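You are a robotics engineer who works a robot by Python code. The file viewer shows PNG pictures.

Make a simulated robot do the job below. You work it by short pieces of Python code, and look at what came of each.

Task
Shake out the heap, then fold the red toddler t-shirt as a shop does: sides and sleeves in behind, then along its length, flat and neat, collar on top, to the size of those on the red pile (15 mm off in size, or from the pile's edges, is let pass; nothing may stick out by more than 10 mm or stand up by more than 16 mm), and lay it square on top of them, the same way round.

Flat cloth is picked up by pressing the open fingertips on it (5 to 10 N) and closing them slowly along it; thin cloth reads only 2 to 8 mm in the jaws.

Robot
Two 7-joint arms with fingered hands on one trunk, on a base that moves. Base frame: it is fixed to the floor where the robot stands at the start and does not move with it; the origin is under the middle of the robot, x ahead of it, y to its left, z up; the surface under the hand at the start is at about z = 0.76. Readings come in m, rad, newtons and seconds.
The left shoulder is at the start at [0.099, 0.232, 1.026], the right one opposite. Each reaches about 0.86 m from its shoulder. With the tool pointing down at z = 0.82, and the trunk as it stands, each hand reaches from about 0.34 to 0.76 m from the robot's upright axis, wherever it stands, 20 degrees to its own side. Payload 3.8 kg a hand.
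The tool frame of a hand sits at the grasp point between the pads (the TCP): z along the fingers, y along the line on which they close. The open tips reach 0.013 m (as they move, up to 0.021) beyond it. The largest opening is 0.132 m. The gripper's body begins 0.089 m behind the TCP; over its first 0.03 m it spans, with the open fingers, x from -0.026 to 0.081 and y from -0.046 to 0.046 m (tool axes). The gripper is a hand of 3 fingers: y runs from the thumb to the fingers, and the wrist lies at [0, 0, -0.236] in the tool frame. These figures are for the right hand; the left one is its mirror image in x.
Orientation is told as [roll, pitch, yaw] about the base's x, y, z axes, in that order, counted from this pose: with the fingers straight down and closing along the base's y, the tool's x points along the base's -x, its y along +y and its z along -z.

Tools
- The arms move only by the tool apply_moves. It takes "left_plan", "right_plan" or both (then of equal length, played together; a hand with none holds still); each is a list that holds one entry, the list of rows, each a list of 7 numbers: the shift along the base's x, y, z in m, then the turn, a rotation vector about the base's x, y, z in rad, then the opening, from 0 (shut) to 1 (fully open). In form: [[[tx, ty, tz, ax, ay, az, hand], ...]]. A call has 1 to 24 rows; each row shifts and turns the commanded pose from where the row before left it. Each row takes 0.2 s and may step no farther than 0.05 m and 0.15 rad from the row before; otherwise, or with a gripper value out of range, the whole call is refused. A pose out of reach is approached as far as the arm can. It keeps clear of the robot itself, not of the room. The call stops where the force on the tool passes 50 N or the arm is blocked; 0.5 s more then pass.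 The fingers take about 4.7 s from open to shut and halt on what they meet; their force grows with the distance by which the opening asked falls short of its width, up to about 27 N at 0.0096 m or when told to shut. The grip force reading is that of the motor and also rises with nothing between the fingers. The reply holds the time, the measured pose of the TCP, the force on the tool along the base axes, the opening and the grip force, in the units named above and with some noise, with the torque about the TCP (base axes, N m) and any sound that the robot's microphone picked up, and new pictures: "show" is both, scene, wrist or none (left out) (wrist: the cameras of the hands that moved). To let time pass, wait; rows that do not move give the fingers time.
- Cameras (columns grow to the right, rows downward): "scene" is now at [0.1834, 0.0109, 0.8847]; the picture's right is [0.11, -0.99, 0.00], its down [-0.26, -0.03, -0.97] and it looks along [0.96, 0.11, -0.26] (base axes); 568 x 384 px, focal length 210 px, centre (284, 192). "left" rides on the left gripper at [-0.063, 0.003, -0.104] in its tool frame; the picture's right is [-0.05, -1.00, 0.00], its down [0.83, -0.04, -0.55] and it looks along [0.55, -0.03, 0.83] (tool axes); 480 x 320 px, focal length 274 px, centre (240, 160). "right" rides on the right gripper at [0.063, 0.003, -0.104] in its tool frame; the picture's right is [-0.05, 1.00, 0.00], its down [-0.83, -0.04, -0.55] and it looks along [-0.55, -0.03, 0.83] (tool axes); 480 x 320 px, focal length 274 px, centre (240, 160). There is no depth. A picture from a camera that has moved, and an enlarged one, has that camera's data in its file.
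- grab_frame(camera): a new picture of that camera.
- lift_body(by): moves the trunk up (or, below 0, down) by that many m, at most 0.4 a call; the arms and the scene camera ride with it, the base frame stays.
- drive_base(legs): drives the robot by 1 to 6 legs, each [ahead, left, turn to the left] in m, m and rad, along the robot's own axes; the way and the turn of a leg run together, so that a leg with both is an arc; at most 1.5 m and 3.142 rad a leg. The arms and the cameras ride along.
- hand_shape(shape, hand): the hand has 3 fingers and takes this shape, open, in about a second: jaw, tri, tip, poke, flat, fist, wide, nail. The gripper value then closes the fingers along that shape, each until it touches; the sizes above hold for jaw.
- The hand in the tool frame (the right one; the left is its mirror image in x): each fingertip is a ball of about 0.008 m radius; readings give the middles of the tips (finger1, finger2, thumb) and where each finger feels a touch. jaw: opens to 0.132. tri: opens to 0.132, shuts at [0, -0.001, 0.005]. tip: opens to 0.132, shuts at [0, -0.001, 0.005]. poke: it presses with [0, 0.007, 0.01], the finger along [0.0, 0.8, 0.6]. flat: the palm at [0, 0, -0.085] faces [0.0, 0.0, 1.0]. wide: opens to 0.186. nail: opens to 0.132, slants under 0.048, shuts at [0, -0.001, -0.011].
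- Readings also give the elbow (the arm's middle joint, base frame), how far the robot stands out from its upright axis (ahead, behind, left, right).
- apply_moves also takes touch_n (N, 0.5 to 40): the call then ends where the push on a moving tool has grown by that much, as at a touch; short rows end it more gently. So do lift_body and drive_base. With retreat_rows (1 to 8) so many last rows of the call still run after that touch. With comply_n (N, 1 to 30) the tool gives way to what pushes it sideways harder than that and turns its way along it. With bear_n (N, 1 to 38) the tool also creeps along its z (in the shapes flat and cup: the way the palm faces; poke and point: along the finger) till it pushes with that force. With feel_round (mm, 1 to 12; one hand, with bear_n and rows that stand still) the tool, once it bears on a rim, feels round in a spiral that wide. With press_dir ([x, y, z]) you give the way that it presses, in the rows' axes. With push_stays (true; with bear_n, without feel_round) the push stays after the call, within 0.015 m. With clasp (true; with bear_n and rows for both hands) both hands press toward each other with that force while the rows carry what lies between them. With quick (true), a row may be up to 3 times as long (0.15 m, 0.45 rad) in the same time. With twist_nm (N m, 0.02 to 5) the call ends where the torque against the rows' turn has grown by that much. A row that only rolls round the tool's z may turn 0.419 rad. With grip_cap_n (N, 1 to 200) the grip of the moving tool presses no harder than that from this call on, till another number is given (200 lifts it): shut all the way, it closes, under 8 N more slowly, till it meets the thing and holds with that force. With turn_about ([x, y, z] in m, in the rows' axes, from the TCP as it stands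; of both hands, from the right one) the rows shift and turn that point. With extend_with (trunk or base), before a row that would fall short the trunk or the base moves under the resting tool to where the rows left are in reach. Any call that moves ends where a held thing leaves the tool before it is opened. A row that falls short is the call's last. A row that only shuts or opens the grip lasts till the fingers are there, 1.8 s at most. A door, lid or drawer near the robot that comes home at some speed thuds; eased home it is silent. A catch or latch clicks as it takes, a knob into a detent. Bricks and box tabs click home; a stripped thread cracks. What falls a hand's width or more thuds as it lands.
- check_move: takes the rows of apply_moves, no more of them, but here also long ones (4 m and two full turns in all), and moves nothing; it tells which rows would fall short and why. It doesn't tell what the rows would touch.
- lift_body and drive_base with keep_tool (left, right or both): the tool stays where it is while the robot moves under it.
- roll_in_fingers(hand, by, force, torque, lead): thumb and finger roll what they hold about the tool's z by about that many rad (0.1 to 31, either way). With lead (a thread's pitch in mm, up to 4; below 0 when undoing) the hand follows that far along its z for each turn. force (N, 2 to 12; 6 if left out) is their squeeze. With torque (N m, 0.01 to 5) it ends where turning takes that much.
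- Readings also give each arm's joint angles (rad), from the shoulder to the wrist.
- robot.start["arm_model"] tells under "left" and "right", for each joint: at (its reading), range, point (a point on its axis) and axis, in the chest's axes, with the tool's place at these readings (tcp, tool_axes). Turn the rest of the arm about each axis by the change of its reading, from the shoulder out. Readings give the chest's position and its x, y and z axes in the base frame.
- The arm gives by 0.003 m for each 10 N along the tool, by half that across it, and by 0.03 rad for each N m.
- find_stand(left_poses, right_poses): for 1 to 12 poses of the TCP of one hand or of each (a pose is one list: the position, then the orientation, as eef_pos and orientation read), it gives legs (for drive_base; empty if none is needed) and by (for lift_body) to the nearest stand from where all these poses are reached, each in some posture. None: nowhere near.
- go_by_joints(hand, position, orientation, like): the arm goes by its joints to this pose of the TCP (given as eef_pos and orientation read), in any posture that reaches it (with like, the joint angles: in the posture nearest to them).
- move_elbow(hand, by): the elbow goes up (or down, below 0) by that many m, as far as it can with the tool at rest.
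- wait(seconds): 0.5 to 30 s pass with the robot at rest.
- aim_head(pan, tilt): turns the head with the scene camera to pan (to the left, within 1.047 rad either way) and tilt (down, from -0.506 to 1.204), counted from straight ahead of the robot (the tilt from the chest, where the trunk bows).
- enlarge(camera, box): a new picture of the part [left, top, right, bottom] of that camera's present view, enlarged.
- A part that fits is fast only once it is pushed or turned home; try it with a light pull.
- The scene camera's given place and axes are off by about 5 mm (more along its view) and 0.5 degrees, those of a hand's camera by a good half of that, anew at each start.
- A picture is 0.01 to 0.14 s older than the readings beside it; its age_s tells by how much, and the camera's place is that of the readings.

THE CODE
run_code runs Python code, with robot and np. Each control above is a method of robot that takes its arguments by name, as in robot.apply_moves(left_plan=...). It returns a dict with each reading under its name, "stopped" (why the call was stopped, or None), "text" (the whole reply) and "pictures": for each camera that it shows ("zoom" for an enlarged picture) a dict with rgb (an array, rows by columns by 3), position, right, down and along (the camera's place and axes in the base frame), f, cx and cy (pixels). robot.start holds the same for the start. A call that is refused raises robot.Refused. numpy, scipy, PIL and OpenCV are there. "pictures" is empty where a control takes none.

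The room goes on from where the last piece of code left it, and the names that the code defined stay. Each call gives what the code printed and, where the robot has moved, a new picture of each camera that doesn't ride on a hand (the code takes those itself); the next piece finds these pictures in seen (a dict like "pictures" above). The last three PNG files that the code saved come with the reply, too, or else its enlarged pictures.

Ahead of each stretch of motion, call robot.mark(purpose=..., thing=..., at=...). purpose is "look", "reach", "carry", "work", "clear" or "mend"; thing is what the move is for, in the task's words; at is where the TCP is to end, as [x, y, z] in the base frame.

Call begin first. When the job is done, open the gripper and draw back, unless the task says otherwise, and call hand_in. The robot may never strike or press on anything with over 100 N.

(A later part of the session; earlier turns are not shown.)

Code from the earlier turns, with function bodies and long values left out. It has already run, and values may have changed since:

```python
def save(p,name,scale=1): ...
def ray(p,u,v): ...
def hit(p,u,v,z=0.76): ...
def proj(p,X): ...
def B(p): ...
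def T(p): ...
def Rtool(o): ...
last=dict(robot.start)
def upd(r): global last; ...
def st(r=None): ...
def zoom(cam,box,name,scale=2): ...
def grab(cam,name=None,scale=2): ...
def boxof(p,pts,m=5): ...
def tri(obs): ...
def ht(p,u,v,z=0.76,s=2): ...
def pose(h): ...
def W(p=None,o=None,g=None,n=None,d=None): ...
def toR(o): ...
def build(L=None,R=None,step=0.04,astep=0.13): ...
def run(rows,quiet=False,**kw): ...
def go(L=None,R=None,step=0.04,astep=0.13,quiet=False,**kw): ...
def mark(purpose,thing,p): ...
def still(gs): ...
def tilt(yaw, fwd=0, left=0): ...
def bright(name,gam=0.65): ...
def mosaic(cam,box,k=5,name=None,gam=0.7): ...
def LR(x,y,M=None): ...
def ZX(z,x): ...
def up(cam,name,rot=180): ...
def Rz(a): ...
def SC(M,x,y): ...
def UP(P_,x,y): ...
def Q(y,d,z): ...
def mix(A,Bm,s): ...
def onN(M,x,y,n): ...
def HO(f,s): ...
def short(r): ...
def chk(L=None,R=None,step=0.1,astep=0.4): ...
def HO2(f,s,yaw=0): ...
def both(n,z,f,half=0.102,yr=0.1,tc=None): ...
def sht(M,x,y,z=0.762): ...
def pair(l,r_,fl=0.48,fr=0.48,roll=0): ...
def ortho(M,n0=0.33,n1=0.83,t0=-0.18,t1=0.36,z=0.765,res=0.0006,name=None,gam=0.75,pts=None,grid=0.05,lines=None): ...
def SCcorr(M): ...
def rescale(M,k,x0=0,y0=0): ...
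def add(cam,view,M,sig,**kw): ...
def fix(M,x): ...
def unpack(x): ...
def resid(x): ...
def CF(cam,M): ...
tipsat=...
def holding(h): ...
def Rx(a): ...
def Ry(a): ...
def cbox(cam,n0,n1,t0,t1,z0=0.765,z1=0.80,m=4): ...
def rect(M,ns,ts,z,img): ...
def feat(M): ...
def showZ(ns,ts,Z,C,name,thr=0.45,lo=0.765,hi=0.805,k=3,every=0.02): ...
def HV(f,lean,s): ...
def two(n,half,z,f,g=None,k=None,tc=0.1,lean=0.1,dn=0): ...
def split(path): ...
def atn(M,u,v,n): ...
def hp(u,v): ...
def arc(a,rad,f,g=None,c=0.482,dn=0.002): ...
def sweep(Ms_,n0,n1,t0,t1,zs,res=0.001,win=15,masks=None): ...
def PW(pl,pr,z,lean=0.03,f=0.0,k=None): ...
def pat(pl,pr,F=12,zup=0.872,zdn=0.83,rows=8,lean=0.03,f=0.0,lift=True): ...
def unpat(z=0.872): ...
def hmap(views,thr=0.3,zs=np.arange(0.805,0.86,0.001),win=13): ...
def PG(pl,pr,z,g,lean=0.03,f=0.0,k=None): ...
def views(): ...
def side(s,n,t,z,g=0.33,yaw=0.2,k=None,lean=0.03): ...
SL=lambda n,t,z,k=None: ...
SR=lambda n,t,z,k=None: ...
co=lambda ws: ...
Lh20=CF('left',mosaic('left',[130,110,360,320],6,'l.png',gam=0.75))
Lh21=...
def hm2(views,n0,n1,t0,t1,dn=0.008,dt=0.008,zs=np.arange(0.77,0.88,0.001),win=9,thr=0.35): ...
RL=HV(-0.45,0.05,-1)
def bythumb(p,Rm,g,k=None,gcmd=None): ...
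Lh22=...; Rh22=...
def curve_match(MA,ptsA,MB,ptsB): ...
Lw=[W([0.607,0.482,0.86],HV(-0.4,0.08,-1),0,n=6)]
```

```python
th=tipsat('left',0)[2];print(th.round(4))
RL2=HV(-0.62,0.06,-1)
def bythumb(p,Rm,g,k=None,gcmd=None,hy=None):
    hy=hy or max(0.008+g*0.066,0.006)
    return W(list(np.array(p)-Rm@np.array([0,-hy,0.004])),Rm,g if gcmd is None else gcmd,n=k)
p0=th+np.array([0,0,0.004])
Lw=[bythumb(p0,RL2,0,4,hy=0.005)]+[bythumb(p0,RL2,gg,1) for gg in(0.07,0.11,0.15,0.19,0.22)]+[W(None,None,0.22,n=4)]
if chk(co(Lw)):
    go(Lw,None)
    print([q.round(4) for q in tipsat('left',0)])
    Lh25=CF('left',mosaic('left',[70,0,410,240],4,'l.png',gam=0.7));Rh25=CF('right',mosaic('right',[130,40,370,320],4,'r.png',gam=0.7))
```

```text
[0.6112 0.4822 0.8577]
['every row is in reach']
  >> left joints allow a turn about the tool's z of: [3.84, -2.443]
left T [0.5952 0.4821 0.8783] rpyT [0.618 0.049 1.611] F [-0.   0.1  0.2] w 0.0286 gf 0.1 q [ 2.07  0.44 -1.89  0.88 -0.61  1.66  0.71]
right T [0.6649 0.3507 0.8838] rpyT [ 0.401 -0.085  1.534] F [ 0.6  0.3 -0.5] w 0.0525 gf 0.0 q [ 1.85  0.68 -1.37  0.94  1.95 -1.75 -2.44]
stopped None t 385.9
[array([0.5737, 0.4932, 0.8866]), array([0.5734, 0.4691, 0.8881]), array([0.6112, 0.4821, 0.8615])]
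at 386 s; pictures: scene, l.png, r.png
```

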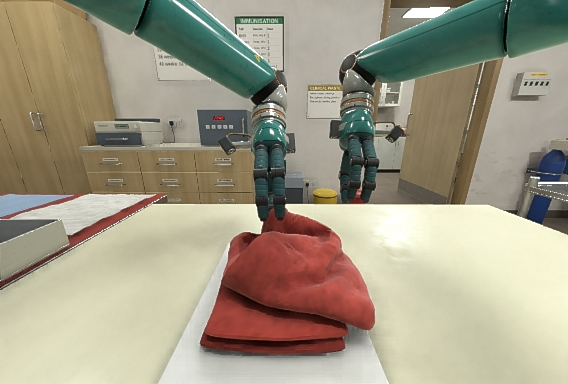

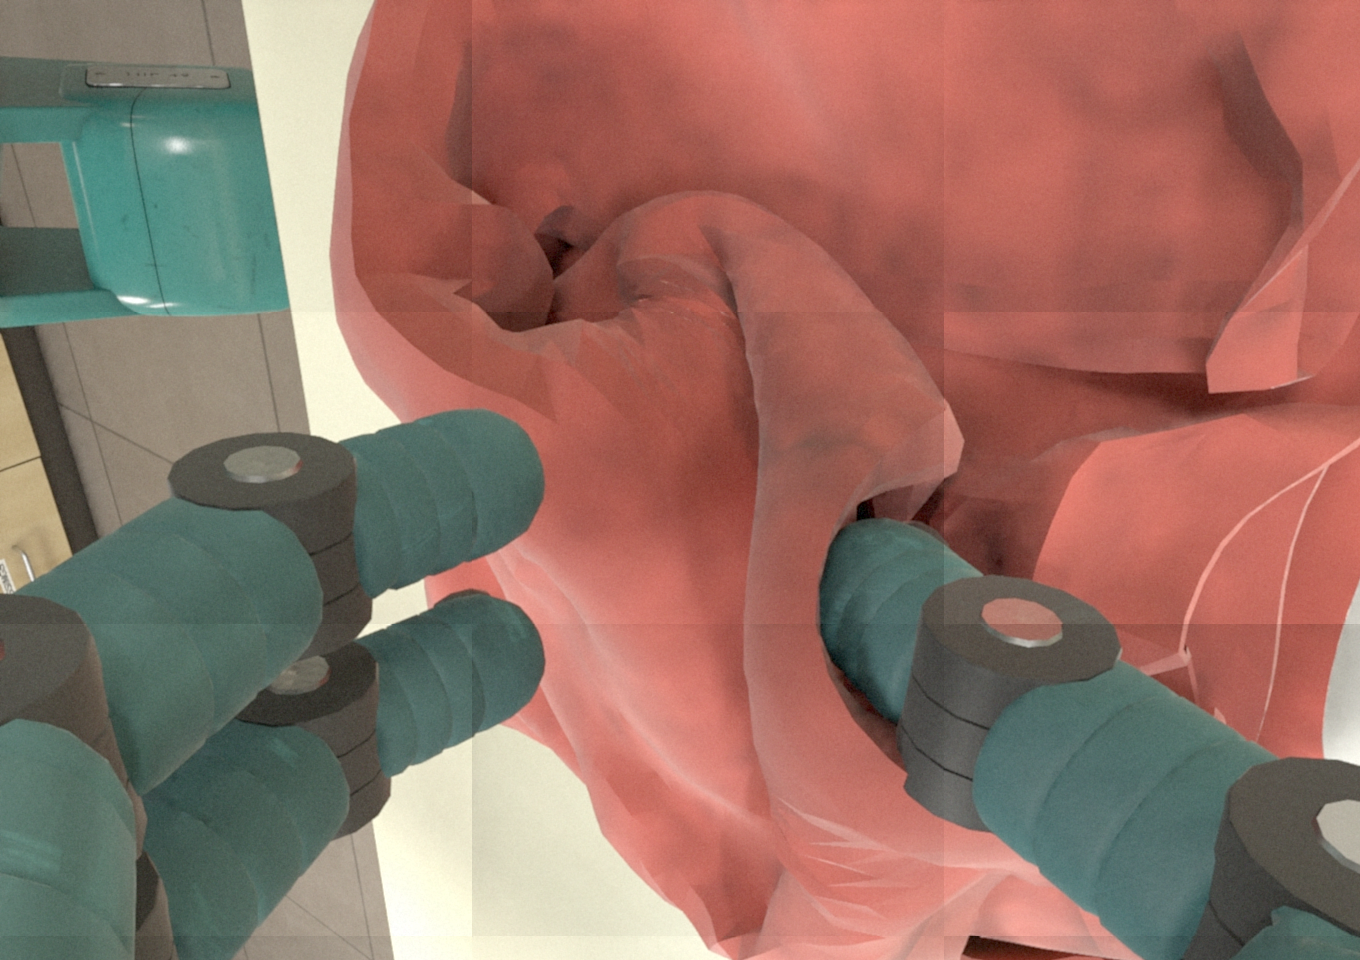

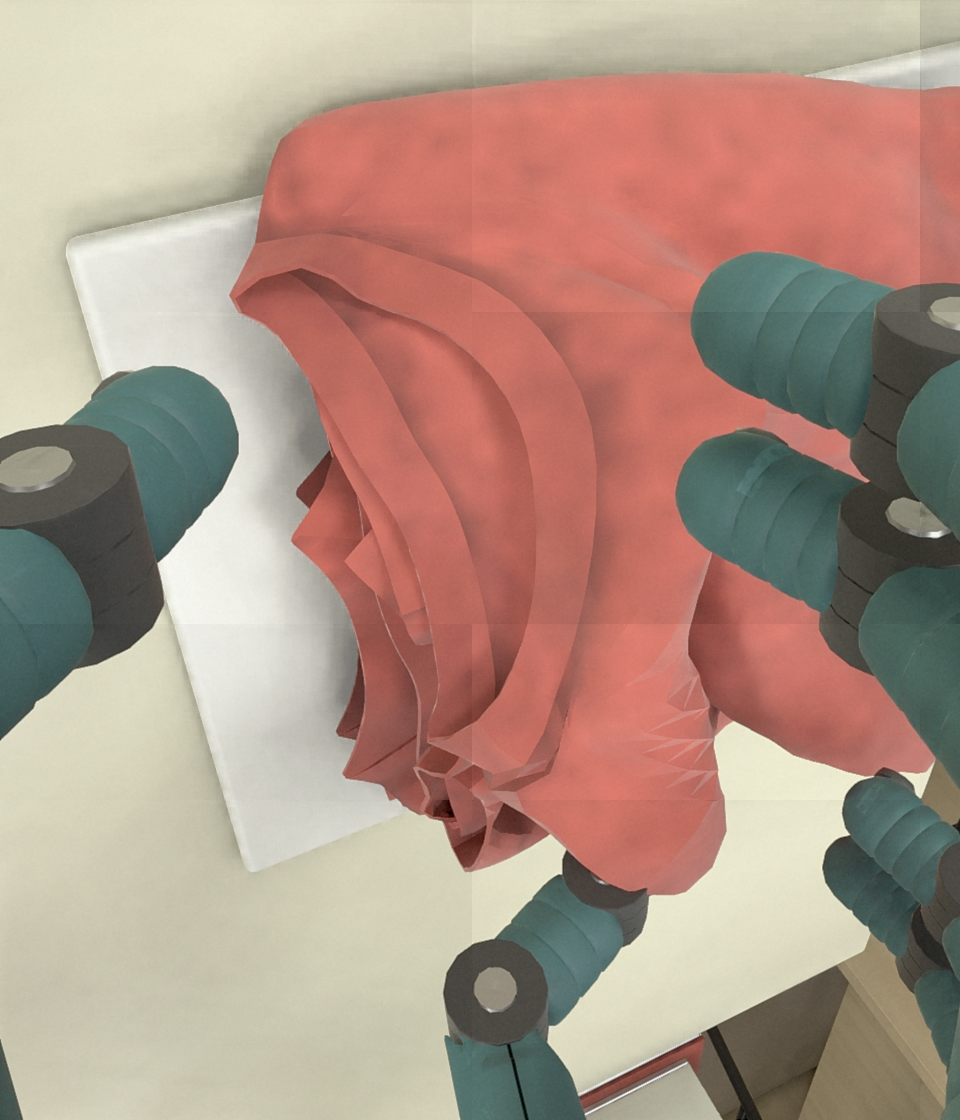

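```python
p1=p0+np.array([-0.003,0,0])
Lw=[bythumb(p1,RL2,gg,1) for gg in(0.18,0.14,0.10,0.06)]+[bythumb(p1,RL2,0,1,hy=0.006),W(None,None,0,n=5)]
go(Lw,None,quiet=True);print(holding('left'),last['left_gripper_width'])
if holding('left')[0]<-0.003:
    Lw=[W([0.595,0.51,0.895],HV(-0.55,0.08,-1),0),W([0.585,0.545,0.92],HV(-0.45,0.1,-1),0)]
    if chk(co(Lw)):
        mark('mend','red toddler t-shirt',[0.585,0.545,0.92])
        go(Lw,None,step=0.008)
print(holding('left'))
Lh26=CF('left',mosaic('left',[40,0,440,300],3,'l.png',gam=0.7));Rh26=CF('right',mosaic('right',[130,20,430,320],4,'r.png',gam=0.7))
Ms26=CF('scene',mosaic('scene',[180,140,400,370],5,'s.png',gam=0.75))
```

```text
>> left joints allow a turn about the tool's z of: [3.84, -2.618]
(-0.0044, 0.0092) 0.0
['every row is in reach']
  >> left joints allow a turn about the tool's z of: [4.014, -2.618]
left T [0.5844 0.5447 0.9193] rpyT [0.448 0.087 1.618] F [-0.   0.2  0.3] w 0.0 gf 27.0 q [ 2.23  0.79 -1.93  1.37 -0.68  1.43  0.79]
right T [0.6649 0.3507 0.8842] rpyT [ 0.401 -0.085  1.534] F [ 0.4  0.3 -0.3] w 0.0525 gf 0.1 q [ 1.86  0.68 -1.36  0.95  1.95 -1.75 -2.43]
stopped None t 392.0
(-0.0044, 0.0092)
at 393 s; pictures: scene, l.png, r.png, s.png
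```

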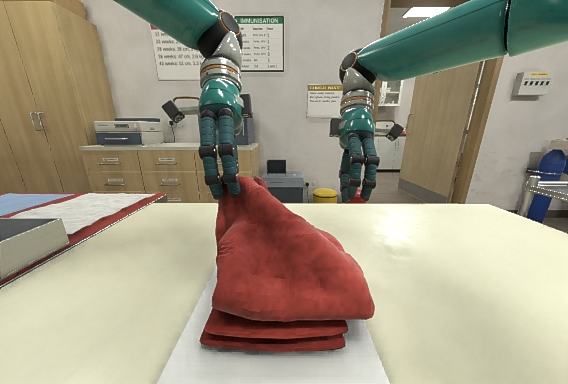

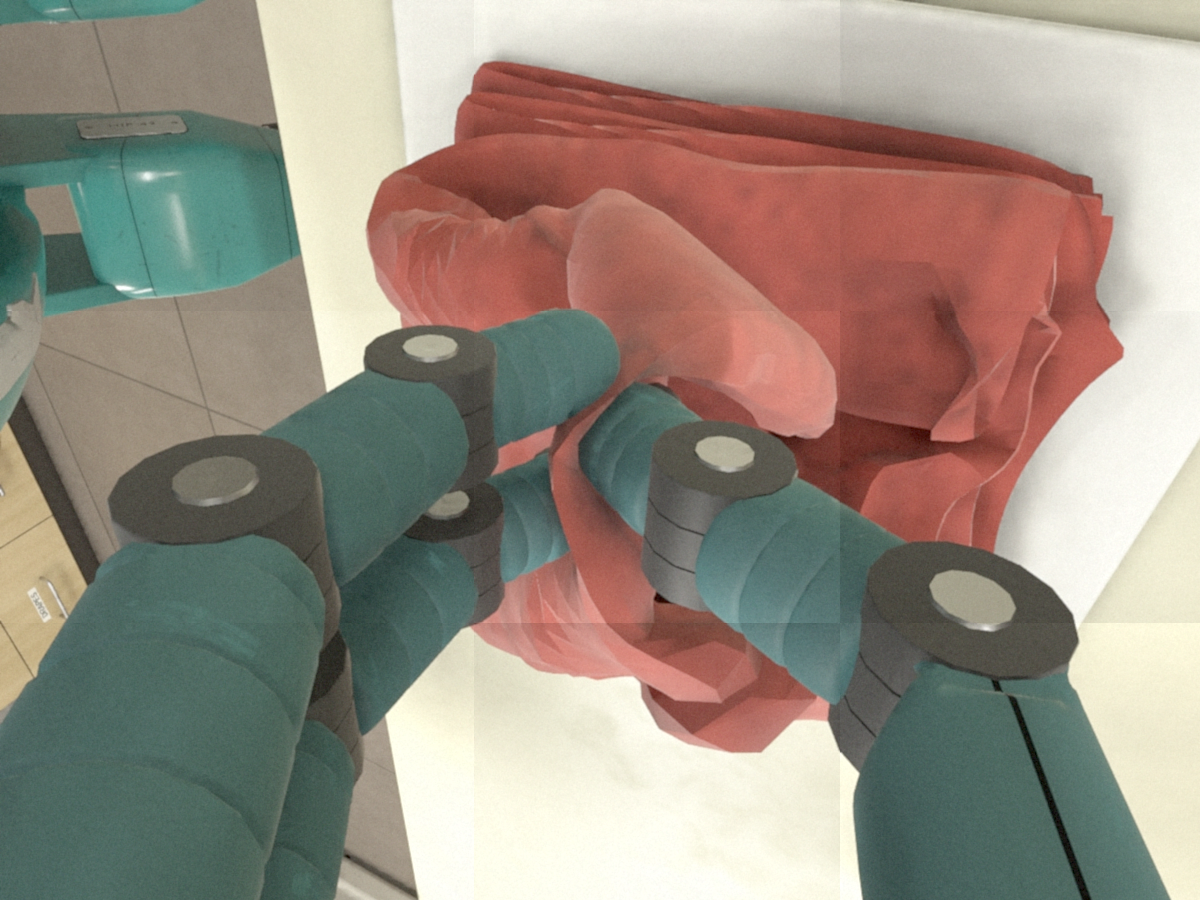

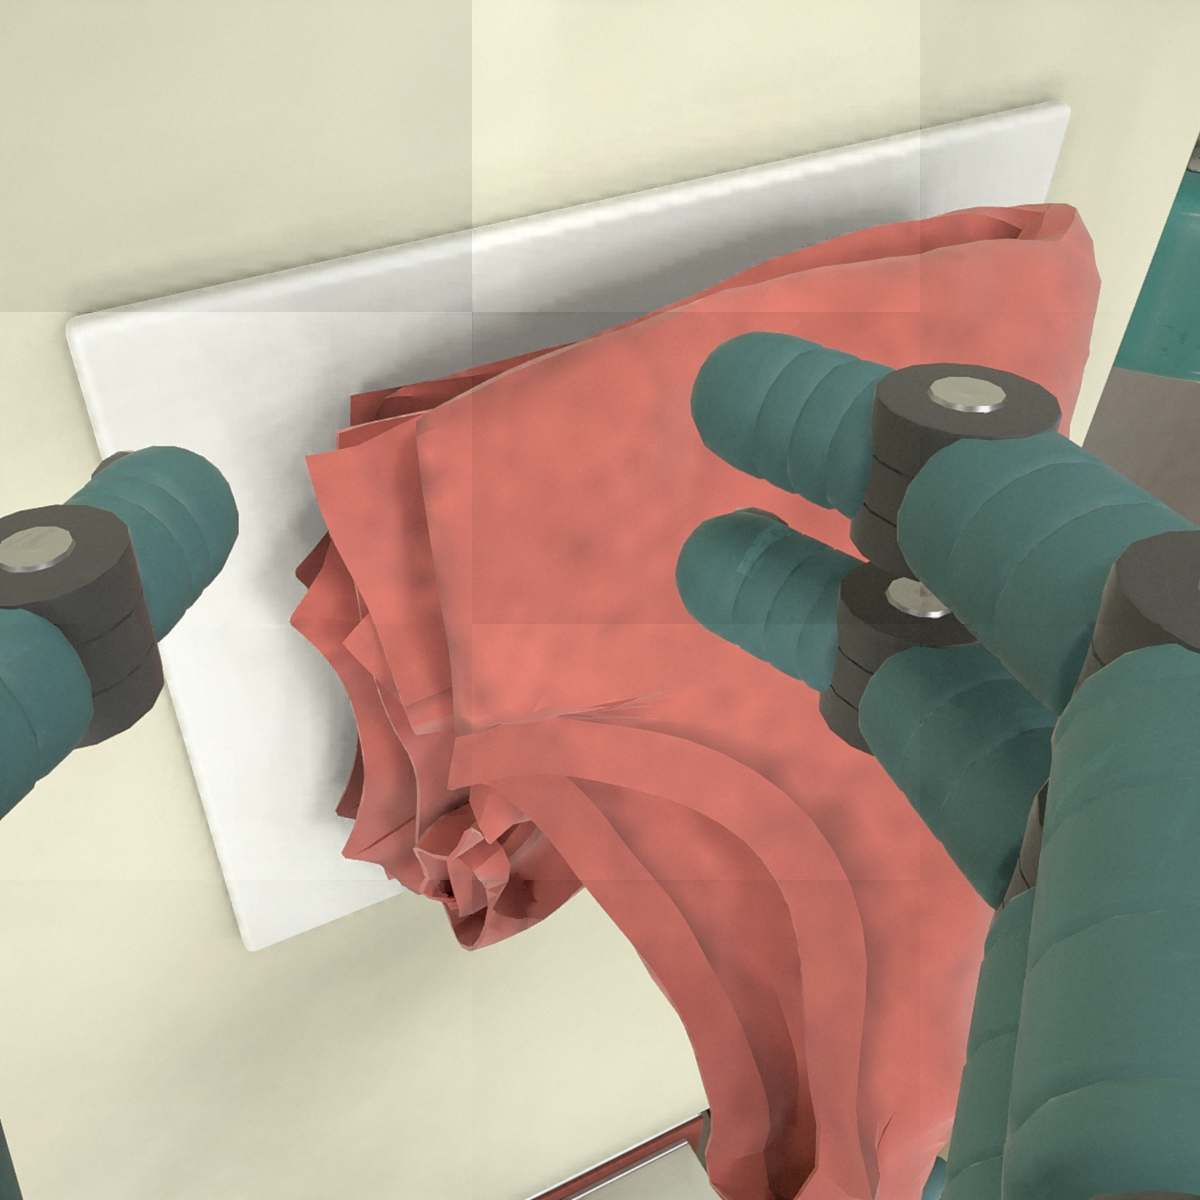

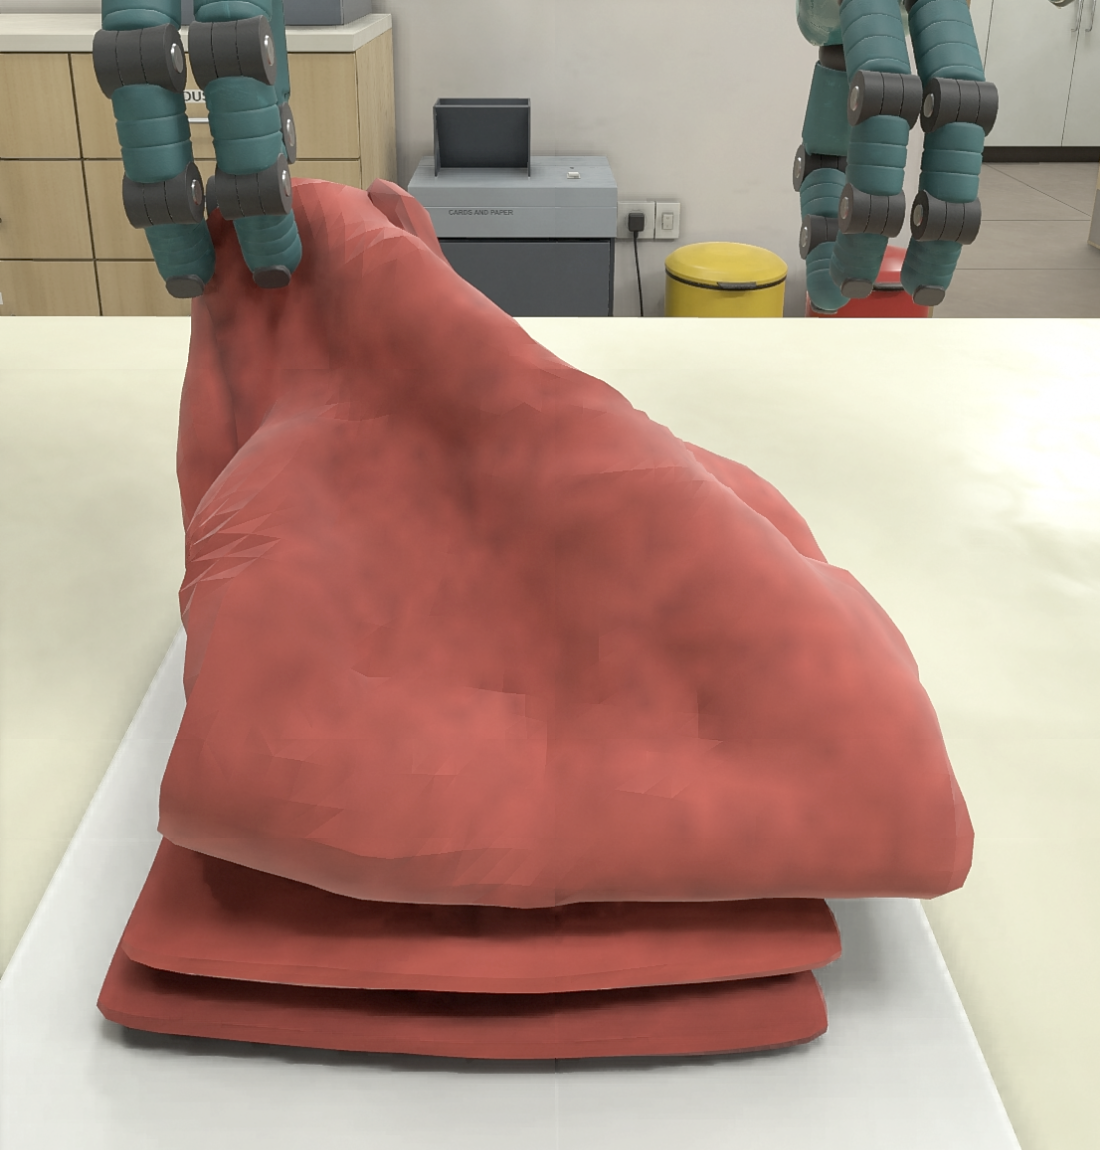

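```python
for q in[(762,752),(725,702),(830,718),(690,745),(642,690)]: print(q,tri([(Rh26,450,786),(Lh26,*q)]),tri([(Rh26,417,422),(Lh26,*q)]))
curve_match(Rh26,[(417,422),(425,520),(450,650),(457,735),(450,786)],Ms26,[(440,250),(520,325),(600,380),(690,442),(750,468),(790,505),(822,550)])
for z in(0.82,0.84,0.86): print(z,[T(hit(Rh26,u,v,z)).round(4) for u,v in[(417,422),(430,560),(457,735),(450,786)]])
print('hemR',T(hit(Rh26,306,457,0.808)).round(4))
H_,C_=sweep([Rh26,Ms26],0.50,0.66,0.37,0.52,np.arange(0.80,0.93,0.001),win=13)
tt=np.arange(0.51,0.375,-0.0125)
print('      ',' '.join('%5.3f'%t for t in tt))
for n in np.arange(0.64,0.51,-0.0125):
    i=int((0.66-n)/0.001)
    print('%.3f '%n,' '.join(('%5d'%round((H_[i,int((0.52-t)/0.001)]-0.8)*1000) if C_[i,int((0.52-t)/0.001)]>0.35 else '    .') for t in tt))
```

```text
(762, 752) (array([0.6364, 0.4223, 0.8641]), array([0.0228, 0.0228])) (array([0.6298, 0.372 , 0.8291]), array([0.018, 0.018]))
(725, 702) (array([0.6283, 0.4323, 0.8589]), array([0.0284, 0.0284])) (array([0.619 , 0.3799, 0.8193]), array([0.0248, 0.0248]))
(830, 718) (array([0.642 , 0.4317, 0.8546]), array([0.0143, 0.0143])) (array([0.6365, 0.3804, 0.815 ]), array([0.0068, 0.0068]))
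(690, 745) (array([0.6272, 0.4231, 0.8682]), array([0.0325, 0.0325])) (array([0.6184, 0.372 , 0.834 ]), array([0.0302, 0.0302]))
(642, 690) (array([0.6177, 0.4354, 0.8635]), array([0.0397, 0.0397])) (array([0.6054, 0.3818, 0.825 ]), array([0.0393, 0.0393]))
(417, 422) [766. 483.] [0.6433 0.3816 0.8141] [0.0001 0.0001]
(425, 520) [723. 457.] [0.6463 0.3967 0.8229] [0.0001 0.0001]
(450, 650) [664. 424.] [0.6476 0.4182 0.835 ] [0.0001 0.0001]
(457, 735) [626. 398.] [0.6506 0.4316 0.8437] [0.0001 0.0001]
(450, 786) [602. 381.] [0.6544 0.4399 0.8482] [0.0003 0.0003]
0.82 [array([0.6454, 0.3776, 0.82  ]), array([0.6448, 0.4087, 0.82  ]), array([0.6414, 0.4599, 0.82  ]), array([0.6438, 0.4761, 0.82  ])]
0.84 [array([0.6526, 0.3645, 0.84  ]), array([0.6521, 0.3915, 0.84  ]), array([0.6491, 0.4361, 0.84  ]), array([0.6513, 0.4501, 0.84  ])]
0.86 [array([0.6599, 0.3513, 0.86  ]), array([0.6594, 0.3743, 0.86  ]), array([0.6569, 0.4122, 0.86  ]), array([0.6587, 0.4241, 0.86  ])]
hemR [0.663  0.3866 0.808 ]
       0.510 0.497 0.485 0.472 0.460 0.447 0.435 0.422 0.410 0.397 0.385
0.640      .     .    44    44    44    16    17    17     .     .     .
0.628      .     .    31     .    15    14    29     .     .     .     7
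0.615      .     .     .    54     .     .     .     .     .     .     .
0.603      .     1     .    17     .     .     .    11     .    18     4
0.590      .     .     .     .     .     .    61     .     .     .    18
0.578      .     .     .     .     .    56     .     .     .     .     .
0.565      .     .     .    82     .     .     .     .     .     .     .
0.553      .     .     .     .     .     .     .     .     .     .     .
0.540      6     7     .     .     .     .     .     .     .     .    28
0.528      5     .     .     .     .     .     .     .     .     .    30
0.515      .     .     .     .     .     .     .     .     .     .    31
at 393 s; pictures: none, as the robot has not moved
```

```python
Rw=[W([0.655,0.41,0.89],HV(-0.5,0.15,1),0.3,n=6)]
if chk(None,co(Rw)):
    mark('mend','red toddler t-shirt',[0.655,0.41,0.89])
    go(None,Rw)
    Rh27=CF('right',mosaic('right',[130,0,430,280],4,'r.png',gam=0.7))
    print(T(Rh27['position']).round(3),T(Rh26['position']).round(3))
```

```text
['every row is in reach']
  >> right joints allow a turn about the tool's z of: [5.585, -0.524]
left T [0.5844 0.5443 0.9192] rpyT [0.448 0.087 1.618] F [-0.3  0.   0.4] w 0.0 gf 26.9 q [ 2.23  0.78 -1.93  1.36 -0.68  1.43  0.79]
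right T [0.655  0.4095 0.89  ] rpyT [ 0.506 -0.134  1.492] F [ 0.5  0.1 -0.3] w 0.0403 gf 0.0 q [ 1.88  0.52 -1.34  0.75  2.03 -1.81 -2.42]
stopped None t 394.4
[0.697 0.331 0.971] [0.701 0.277 0.973]
at 395 s; pictures: scene, r.png
```

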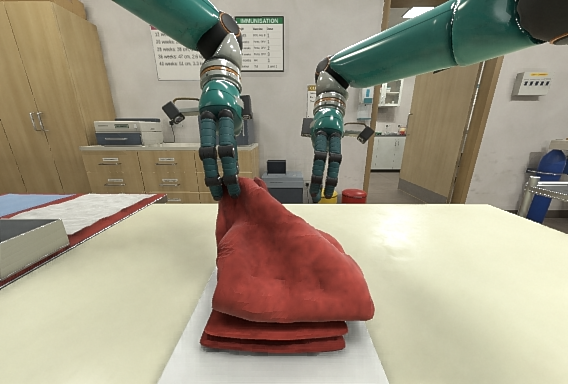

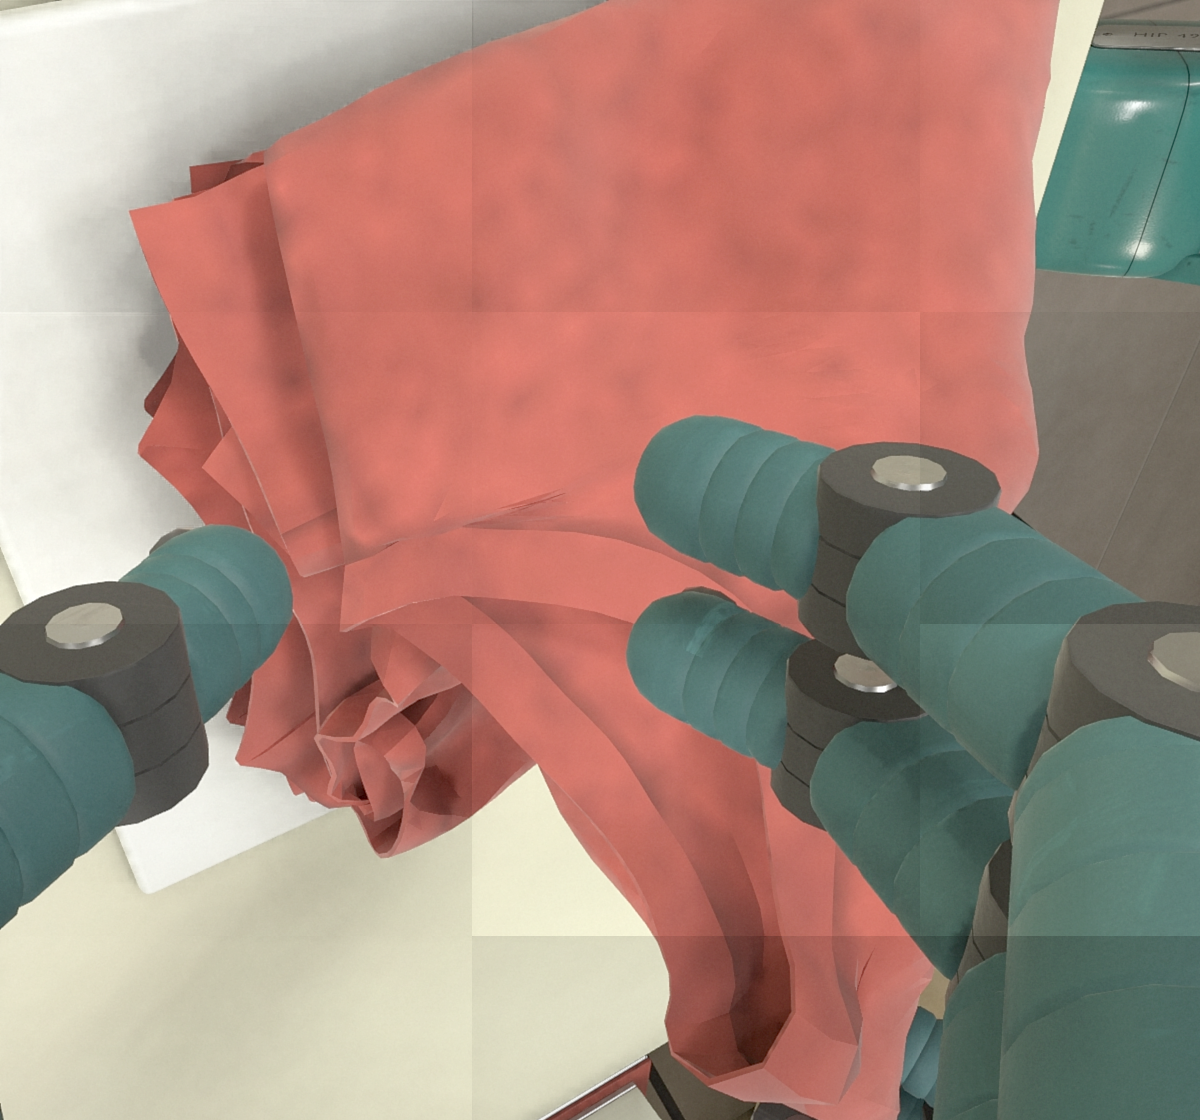

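```python
st()
Ms28,Lh28,Rh28=views()
print(tri([(Rh26,417,422),(Rh27,267,155)]))
print(tri([(Rh26,457,735),(Rh27,346,565)]))
print(tri([(Rh26,450,786),(Rh27,340,631)]))
print(holding('left'),holding('right'))
print([p.round(4) for p in tipsat('left',0)],[p.round(4) for p in tipsat('right',0)])
```

```text
left T [0.5844 0.5443 0.9192] rpyT [0.448 0.087 1.618] F [-0.3  0.   0.4] w 0.0 gf 26.9 q [ 2.23  0.78 -1.93  1.36 -0.68  1.43  0.79]
right T [0.655  0.4095 0.89  ] rpyT [ 0.506 -0.134  1.492] F [ 0.5  0.1 -0.3] w 0.0403 gf 0.0 q [ 1.88  0.52 -1.34  0.75  2.03 -1.81 -2.42]
stopped None t 394.4
(array([0.6391, 0.3883, 0.8038]), array([0.0004, 0.0004]))
(array([0.6444, 0.4501, 0.8283]), array([0.0001, 0.0001]))
(array([0.6481, 0.4618, 0.831 ]), array([0.0001, 0.0001]))
(-0.0044, 0.0092) (-0.0288, 0.05605)
[array([0.5763, 0.5555, 0.9139]), array([0.5783, 0.5315, 0.9169]), array([0.5862, 0.5434, 0.9128])] [array([0.6289, 0.397 , 0.8977]), array([0.6289, 0.4227, 0.9006]), array([0.6785, 0.4097, 0.8731])]
at 395 s; pictures: s.png, l.png, r.png
```

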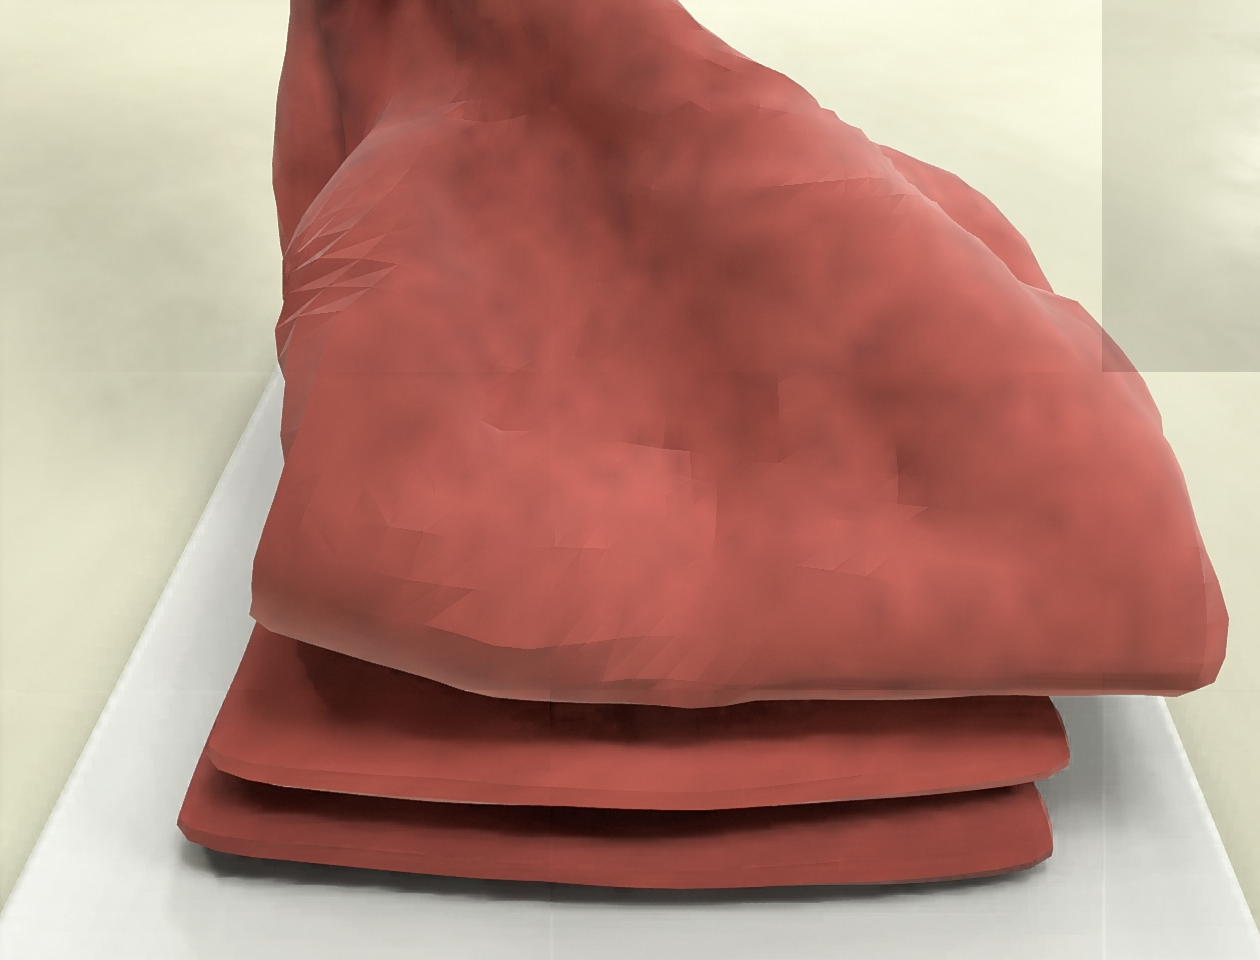

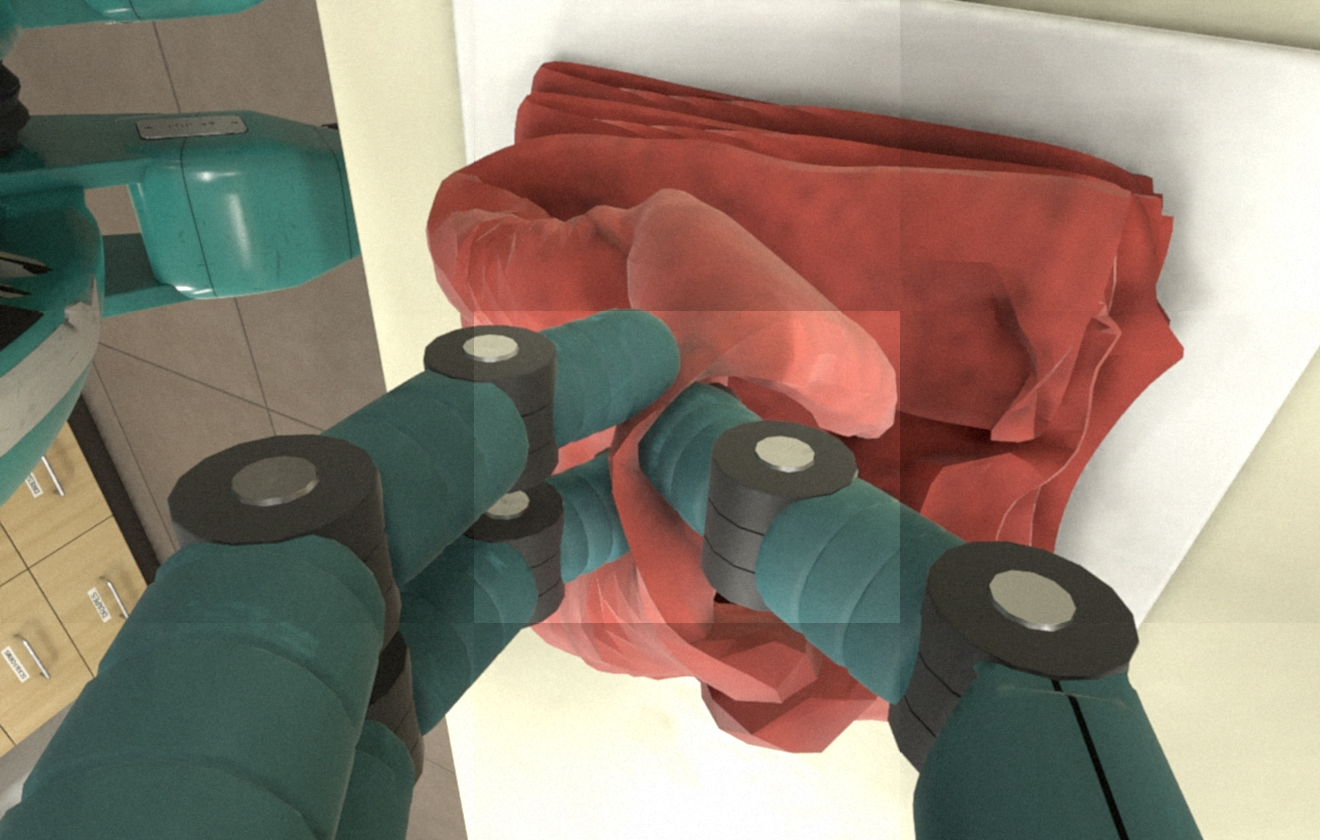

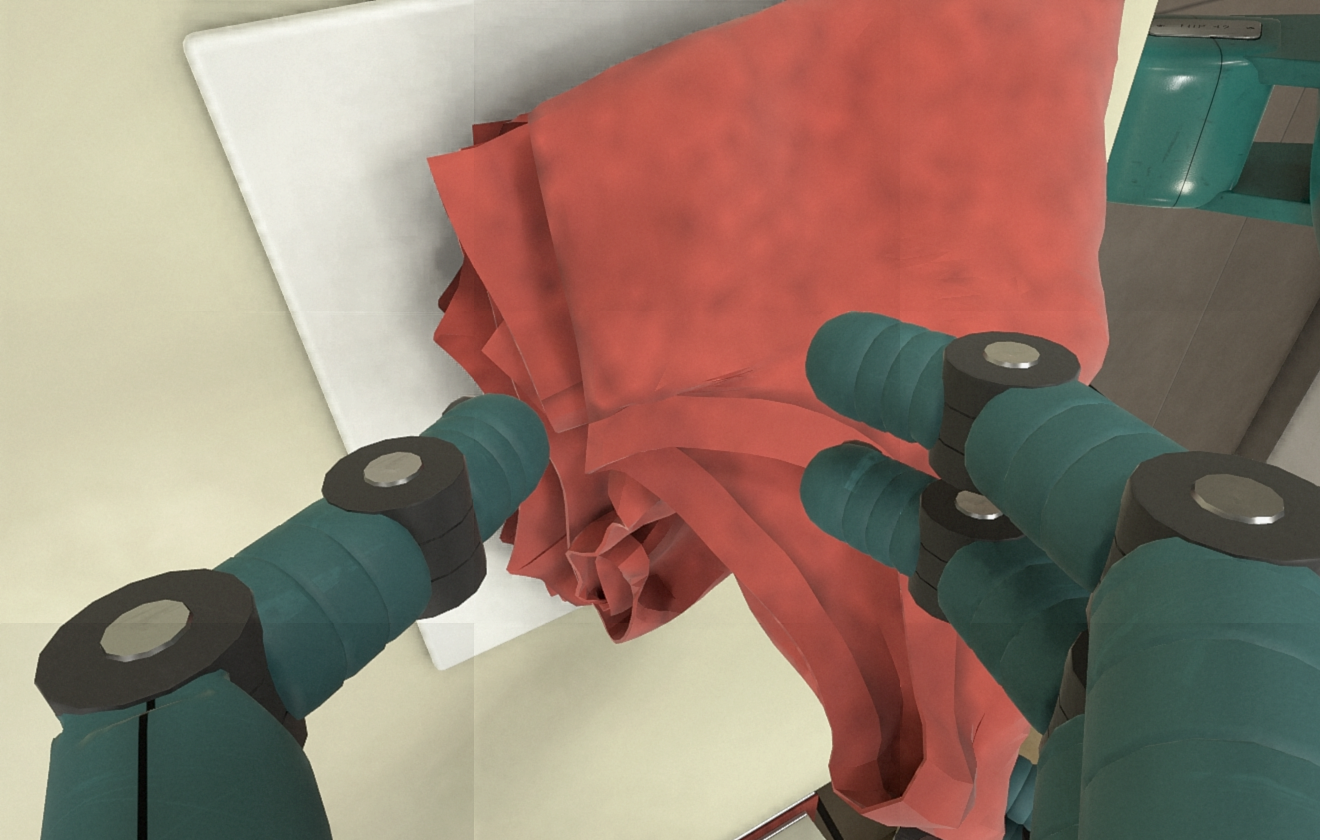

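```python
import linecache
ks=[k for k in linecache.cache if not k.endswith('.py')]
print(len(ks),ks[:5],ks[-5:])
tot=0
for k in ks:
    L_=linecache.cache[k][2];s=''.join(L_);tot+=len(s)
print(tot)
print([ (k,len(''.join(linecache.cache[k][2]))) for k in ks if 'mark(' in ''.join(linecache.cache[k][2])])
```

```text
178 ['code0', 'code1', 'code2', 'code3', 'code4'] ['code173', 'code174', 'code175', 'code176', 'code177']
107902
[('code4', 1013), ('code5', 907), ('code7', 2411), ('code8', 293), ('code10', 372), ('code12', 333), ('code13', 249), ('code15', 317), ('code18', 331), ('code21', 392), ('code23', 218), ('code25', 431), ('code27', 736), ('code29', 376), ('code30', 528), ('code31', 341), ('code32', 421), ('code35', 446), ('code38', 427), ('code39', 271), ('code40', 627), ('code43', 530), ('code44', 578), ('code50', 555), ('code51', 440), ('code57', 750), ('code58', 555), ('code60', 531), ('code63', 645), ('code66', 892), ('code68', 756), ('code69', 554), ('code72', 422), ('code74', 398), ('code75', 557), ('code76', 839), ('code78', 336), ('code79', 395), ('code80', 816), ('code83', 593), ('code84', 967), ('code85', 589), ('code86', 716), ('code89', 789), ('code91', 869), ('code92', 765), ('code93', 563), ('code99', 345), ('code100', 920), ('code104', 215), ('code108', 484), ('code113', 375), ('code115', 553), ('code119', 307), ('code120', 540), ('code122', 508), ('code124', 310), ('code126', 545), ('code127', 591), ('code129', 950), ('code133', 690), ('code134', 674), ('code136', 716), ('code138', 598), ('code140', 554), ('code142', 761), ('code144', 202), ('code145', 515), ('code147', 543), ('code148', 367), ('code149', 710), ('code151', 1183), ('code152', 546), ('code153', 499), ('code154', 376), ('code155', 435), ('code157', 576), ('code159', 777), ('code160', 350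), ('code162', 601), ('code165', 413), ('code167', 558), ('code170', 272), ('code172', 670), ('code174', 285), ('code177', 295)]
at 395 s; pictures: none, as the robot has not moved
```

```python
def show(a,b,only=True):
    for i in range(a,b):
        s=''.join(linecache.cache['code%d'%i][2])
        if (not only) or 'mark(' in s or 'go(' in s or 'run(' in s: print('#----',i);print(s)
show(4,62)
```

```text
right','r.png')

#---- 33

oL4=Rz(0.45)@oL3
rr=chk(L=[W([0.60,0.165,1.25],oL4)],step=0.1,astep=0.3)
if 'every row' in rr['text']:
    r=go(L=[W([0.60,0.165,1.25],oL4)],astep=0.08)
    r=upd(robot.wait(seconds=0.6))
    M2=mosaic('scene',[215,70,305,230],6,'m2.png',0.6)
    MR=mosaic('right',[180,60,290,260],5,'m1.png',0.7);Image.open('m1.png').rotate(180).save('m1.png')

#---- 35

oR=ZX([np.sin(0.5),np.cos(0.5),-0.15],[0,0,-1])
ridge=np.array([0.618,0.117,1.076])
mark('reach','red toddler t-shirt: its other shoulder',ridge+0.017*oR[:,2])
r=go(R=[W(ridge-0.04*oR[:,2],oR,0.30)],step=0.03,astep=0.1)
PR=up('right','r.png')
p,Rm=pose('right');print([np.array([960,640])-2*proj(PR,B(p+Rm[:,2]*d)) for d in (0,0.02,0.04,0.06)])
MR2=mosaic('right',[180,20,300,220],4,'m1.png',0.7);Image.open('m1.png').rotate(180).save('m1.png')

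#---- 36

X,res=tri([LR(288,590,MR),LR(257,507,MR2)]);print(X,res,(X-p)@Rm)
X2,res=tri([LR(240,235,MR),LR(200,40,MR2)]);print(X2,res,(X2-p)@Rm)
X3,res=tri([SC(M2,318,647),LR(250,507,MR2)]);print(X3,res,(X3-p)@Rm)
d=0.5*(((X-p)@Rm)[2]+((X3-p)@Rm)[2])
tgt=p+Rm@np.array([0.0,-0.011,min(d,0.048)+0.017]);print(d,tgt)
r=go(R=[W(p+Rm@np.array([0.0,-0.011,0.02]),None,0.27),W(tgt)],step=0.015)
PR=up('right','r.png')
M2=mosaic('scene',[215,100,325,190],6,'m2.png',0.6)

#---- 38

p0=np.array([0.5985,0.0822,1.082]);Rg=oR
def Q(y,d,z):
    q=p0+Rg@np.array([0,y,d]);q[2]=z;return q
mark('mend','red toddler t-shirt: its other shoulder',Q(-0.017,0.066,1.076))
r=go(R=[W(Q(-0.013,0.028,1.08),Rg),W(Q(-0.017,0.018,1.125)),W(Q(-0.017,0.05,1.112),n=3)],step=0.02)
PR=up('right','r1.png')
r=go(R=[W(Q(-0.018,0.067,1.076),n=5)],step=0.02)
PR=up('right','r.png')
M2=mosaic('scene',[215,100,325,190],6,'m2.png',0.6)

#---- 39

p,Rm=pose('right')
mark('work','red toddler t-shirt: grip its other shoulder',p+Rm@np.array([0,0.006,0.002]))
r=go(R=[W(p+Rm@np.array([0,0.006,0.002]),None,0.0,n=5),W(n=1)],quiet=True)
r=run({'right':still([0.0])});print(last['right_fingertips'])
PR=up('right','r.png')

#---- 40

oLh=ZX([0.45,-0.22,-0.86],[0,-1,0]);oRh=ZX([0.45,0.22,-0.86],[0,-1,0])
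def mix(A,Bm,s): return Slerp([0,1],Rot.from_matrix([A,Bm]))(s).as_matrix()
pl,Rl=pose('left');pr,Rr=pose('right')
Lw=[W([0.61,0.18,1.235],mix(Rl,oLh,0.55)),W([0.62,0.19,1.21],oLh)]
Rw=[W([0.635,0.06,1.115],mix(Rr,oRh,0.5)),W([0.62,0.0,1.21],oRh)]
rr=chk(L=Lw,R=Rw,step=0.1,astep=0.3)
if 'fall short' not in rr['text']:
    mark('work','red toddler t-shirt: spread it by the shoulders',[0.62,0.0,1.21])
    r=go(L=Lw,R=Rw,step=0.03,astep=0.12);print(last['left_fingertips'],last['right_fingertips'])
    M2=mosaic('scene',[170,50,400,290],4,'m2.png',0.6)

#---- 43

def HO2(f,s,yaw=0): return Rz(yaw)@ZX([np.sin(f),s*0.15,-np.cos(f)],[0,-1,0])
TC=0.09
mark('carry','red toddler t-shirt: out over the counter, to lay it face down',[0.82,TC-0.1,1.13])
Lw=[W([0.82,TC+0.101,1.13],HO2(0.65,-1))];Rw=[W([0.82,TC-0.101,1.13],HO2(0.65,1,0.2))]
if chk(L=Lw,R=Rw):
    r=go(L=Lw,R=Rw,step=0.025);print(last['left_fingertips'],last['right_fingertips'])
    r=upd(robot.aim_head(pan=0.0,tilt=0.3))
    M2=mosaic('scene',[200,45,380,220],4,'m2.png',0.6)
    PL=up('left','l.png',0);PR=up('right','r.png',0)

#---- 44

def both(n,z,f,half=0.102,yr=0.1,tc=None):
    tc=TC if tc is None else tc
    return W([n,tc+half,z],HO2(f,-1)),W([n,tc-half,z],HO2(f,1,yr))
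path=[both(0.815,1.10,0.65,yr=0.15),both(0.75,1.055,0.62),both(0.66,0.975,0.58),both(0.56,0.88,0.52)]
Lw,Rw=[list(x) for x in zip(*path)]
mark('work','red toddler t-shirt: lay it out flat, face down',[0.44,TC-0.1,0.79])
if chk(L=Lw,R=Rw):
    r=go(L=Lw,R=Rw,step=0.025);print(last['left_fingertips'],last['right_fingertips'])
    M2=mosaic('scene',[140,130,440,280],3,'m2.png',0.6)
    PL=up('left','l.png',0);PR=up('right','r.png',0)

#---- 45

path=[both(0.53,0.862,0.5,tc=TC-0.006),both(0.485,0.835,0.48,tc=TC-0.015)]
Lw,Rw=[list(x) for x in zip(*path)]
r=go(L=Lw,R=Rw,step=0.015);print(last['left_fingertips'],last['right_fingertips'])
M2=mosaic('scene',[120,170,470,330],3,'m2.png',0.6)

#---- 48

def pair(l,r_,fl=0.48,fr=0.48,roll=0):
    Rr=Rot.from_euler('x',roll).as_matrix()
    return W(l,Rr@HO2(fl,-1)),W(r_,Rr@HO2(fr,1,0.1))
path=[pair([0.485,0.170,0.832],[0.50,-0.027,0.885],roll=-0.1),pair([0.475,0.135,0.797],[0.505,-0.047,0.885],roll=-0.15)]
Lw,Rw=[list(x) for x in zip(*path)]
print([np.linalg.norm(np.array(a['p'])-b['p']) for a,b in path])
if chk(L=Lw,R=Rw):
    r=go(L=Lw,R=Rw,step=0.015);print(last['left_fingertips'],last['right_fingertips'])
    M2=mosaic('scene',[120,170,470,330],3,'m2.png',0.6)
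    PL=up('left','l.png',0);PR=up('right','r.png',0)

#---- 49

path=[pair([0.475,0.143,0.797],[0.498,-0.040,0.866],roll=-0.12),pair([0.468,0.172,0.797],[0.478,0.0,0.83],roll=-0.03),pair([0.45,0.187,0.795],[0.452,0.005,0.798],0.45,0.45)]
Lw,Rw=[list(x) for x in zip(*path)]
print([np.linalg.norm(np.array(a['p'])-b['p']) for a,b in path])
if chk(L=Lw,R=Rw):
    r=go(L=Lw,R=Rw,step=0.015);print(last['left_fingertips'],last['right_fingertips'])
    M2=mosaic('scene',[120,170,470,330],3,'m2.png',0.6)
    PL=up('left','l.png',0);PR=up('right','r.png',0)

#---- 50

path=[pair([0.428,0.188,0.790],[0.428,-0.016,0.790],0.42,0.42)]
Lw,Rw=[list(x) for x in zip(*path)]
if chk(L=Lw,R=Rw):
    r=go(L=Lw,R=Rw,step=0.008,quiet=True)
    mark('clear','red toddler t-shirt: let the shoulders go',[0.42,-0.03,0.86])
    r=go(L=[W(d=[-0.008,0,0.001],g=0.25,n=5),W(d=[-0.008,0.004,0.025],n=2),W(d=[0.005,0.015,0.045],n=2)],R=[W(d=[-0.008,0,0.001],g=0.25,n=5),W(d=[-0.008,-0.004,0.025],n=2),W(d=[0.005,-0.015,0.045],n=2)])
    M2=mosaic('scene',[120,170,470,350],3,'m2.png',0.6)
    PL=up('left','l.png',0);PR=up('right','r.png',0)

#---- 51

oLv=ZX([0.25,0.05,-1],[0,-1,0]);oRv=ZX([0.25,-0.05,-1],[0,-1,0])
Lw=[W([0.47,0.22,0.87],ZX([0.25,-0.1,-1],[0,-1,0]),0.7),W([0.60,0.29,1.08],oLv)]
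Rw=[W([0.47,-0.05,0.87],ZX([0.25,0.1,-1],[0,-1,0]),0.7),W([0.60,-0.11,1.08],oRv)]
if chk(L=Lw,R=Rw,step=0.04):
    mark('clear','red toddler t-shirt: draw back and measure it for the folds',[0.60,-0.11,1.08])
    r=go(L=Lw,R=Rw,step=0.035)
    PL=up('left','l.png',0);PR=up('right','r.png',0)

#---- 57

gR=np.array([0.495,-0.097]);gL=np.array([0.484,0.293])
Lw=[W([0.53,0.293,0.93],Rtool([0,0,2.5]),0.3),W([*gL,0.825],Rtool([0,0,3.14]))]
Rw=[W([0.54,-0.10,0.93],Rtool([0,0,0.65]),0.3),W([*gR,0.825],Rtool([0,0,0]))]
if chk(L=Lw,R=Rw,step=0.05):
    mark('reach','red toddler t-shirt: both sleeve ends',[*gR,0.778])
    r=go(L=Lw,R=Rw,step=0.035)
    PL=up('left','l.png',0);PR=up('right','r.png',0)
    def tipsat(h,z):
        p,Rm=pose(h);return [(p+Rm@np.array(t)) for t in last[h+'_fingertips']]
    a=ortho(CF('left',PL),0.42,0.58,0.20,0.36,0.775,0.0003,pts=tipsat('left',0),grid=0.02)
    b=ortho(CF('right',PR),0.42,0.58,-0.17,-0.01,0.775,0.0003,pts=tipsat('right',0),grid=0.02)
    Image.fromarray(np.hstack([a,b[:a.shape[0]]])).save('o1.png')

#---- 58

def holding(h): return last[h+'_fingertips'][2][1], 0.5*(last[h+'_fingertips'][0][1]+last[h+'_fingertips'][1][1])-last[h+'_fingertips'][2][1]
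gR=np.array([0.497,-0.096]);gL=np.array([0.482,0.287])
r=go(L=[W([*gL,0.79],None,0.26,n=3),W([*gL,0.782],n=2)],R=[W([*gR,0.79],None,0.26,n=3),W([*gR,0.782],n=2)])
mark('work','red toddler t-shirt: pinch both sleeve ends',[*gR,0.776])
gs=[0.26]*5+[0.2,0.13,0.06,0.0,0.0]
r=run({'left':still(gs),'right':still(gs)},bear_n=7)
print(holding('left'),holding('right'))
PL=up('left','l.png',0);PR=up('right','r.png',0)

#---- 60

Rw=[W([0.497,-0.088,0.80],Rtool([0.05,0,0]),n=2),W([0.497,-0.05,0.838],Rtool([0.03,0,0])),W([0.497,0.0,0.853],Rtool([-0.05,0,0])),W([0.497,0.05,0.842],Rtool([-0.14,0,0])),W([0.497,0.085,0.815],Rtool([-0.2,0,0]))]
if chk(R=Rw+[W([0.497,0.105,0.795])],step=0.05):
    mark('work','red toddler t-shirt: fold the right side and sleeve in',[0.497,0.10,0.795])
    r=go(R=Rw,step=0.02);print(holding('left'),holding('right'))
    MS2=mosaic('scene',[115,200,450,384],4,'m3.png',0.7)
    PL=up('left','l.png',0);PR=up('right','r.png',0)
at 395 s; pictures: none, as the robot has not moved
```

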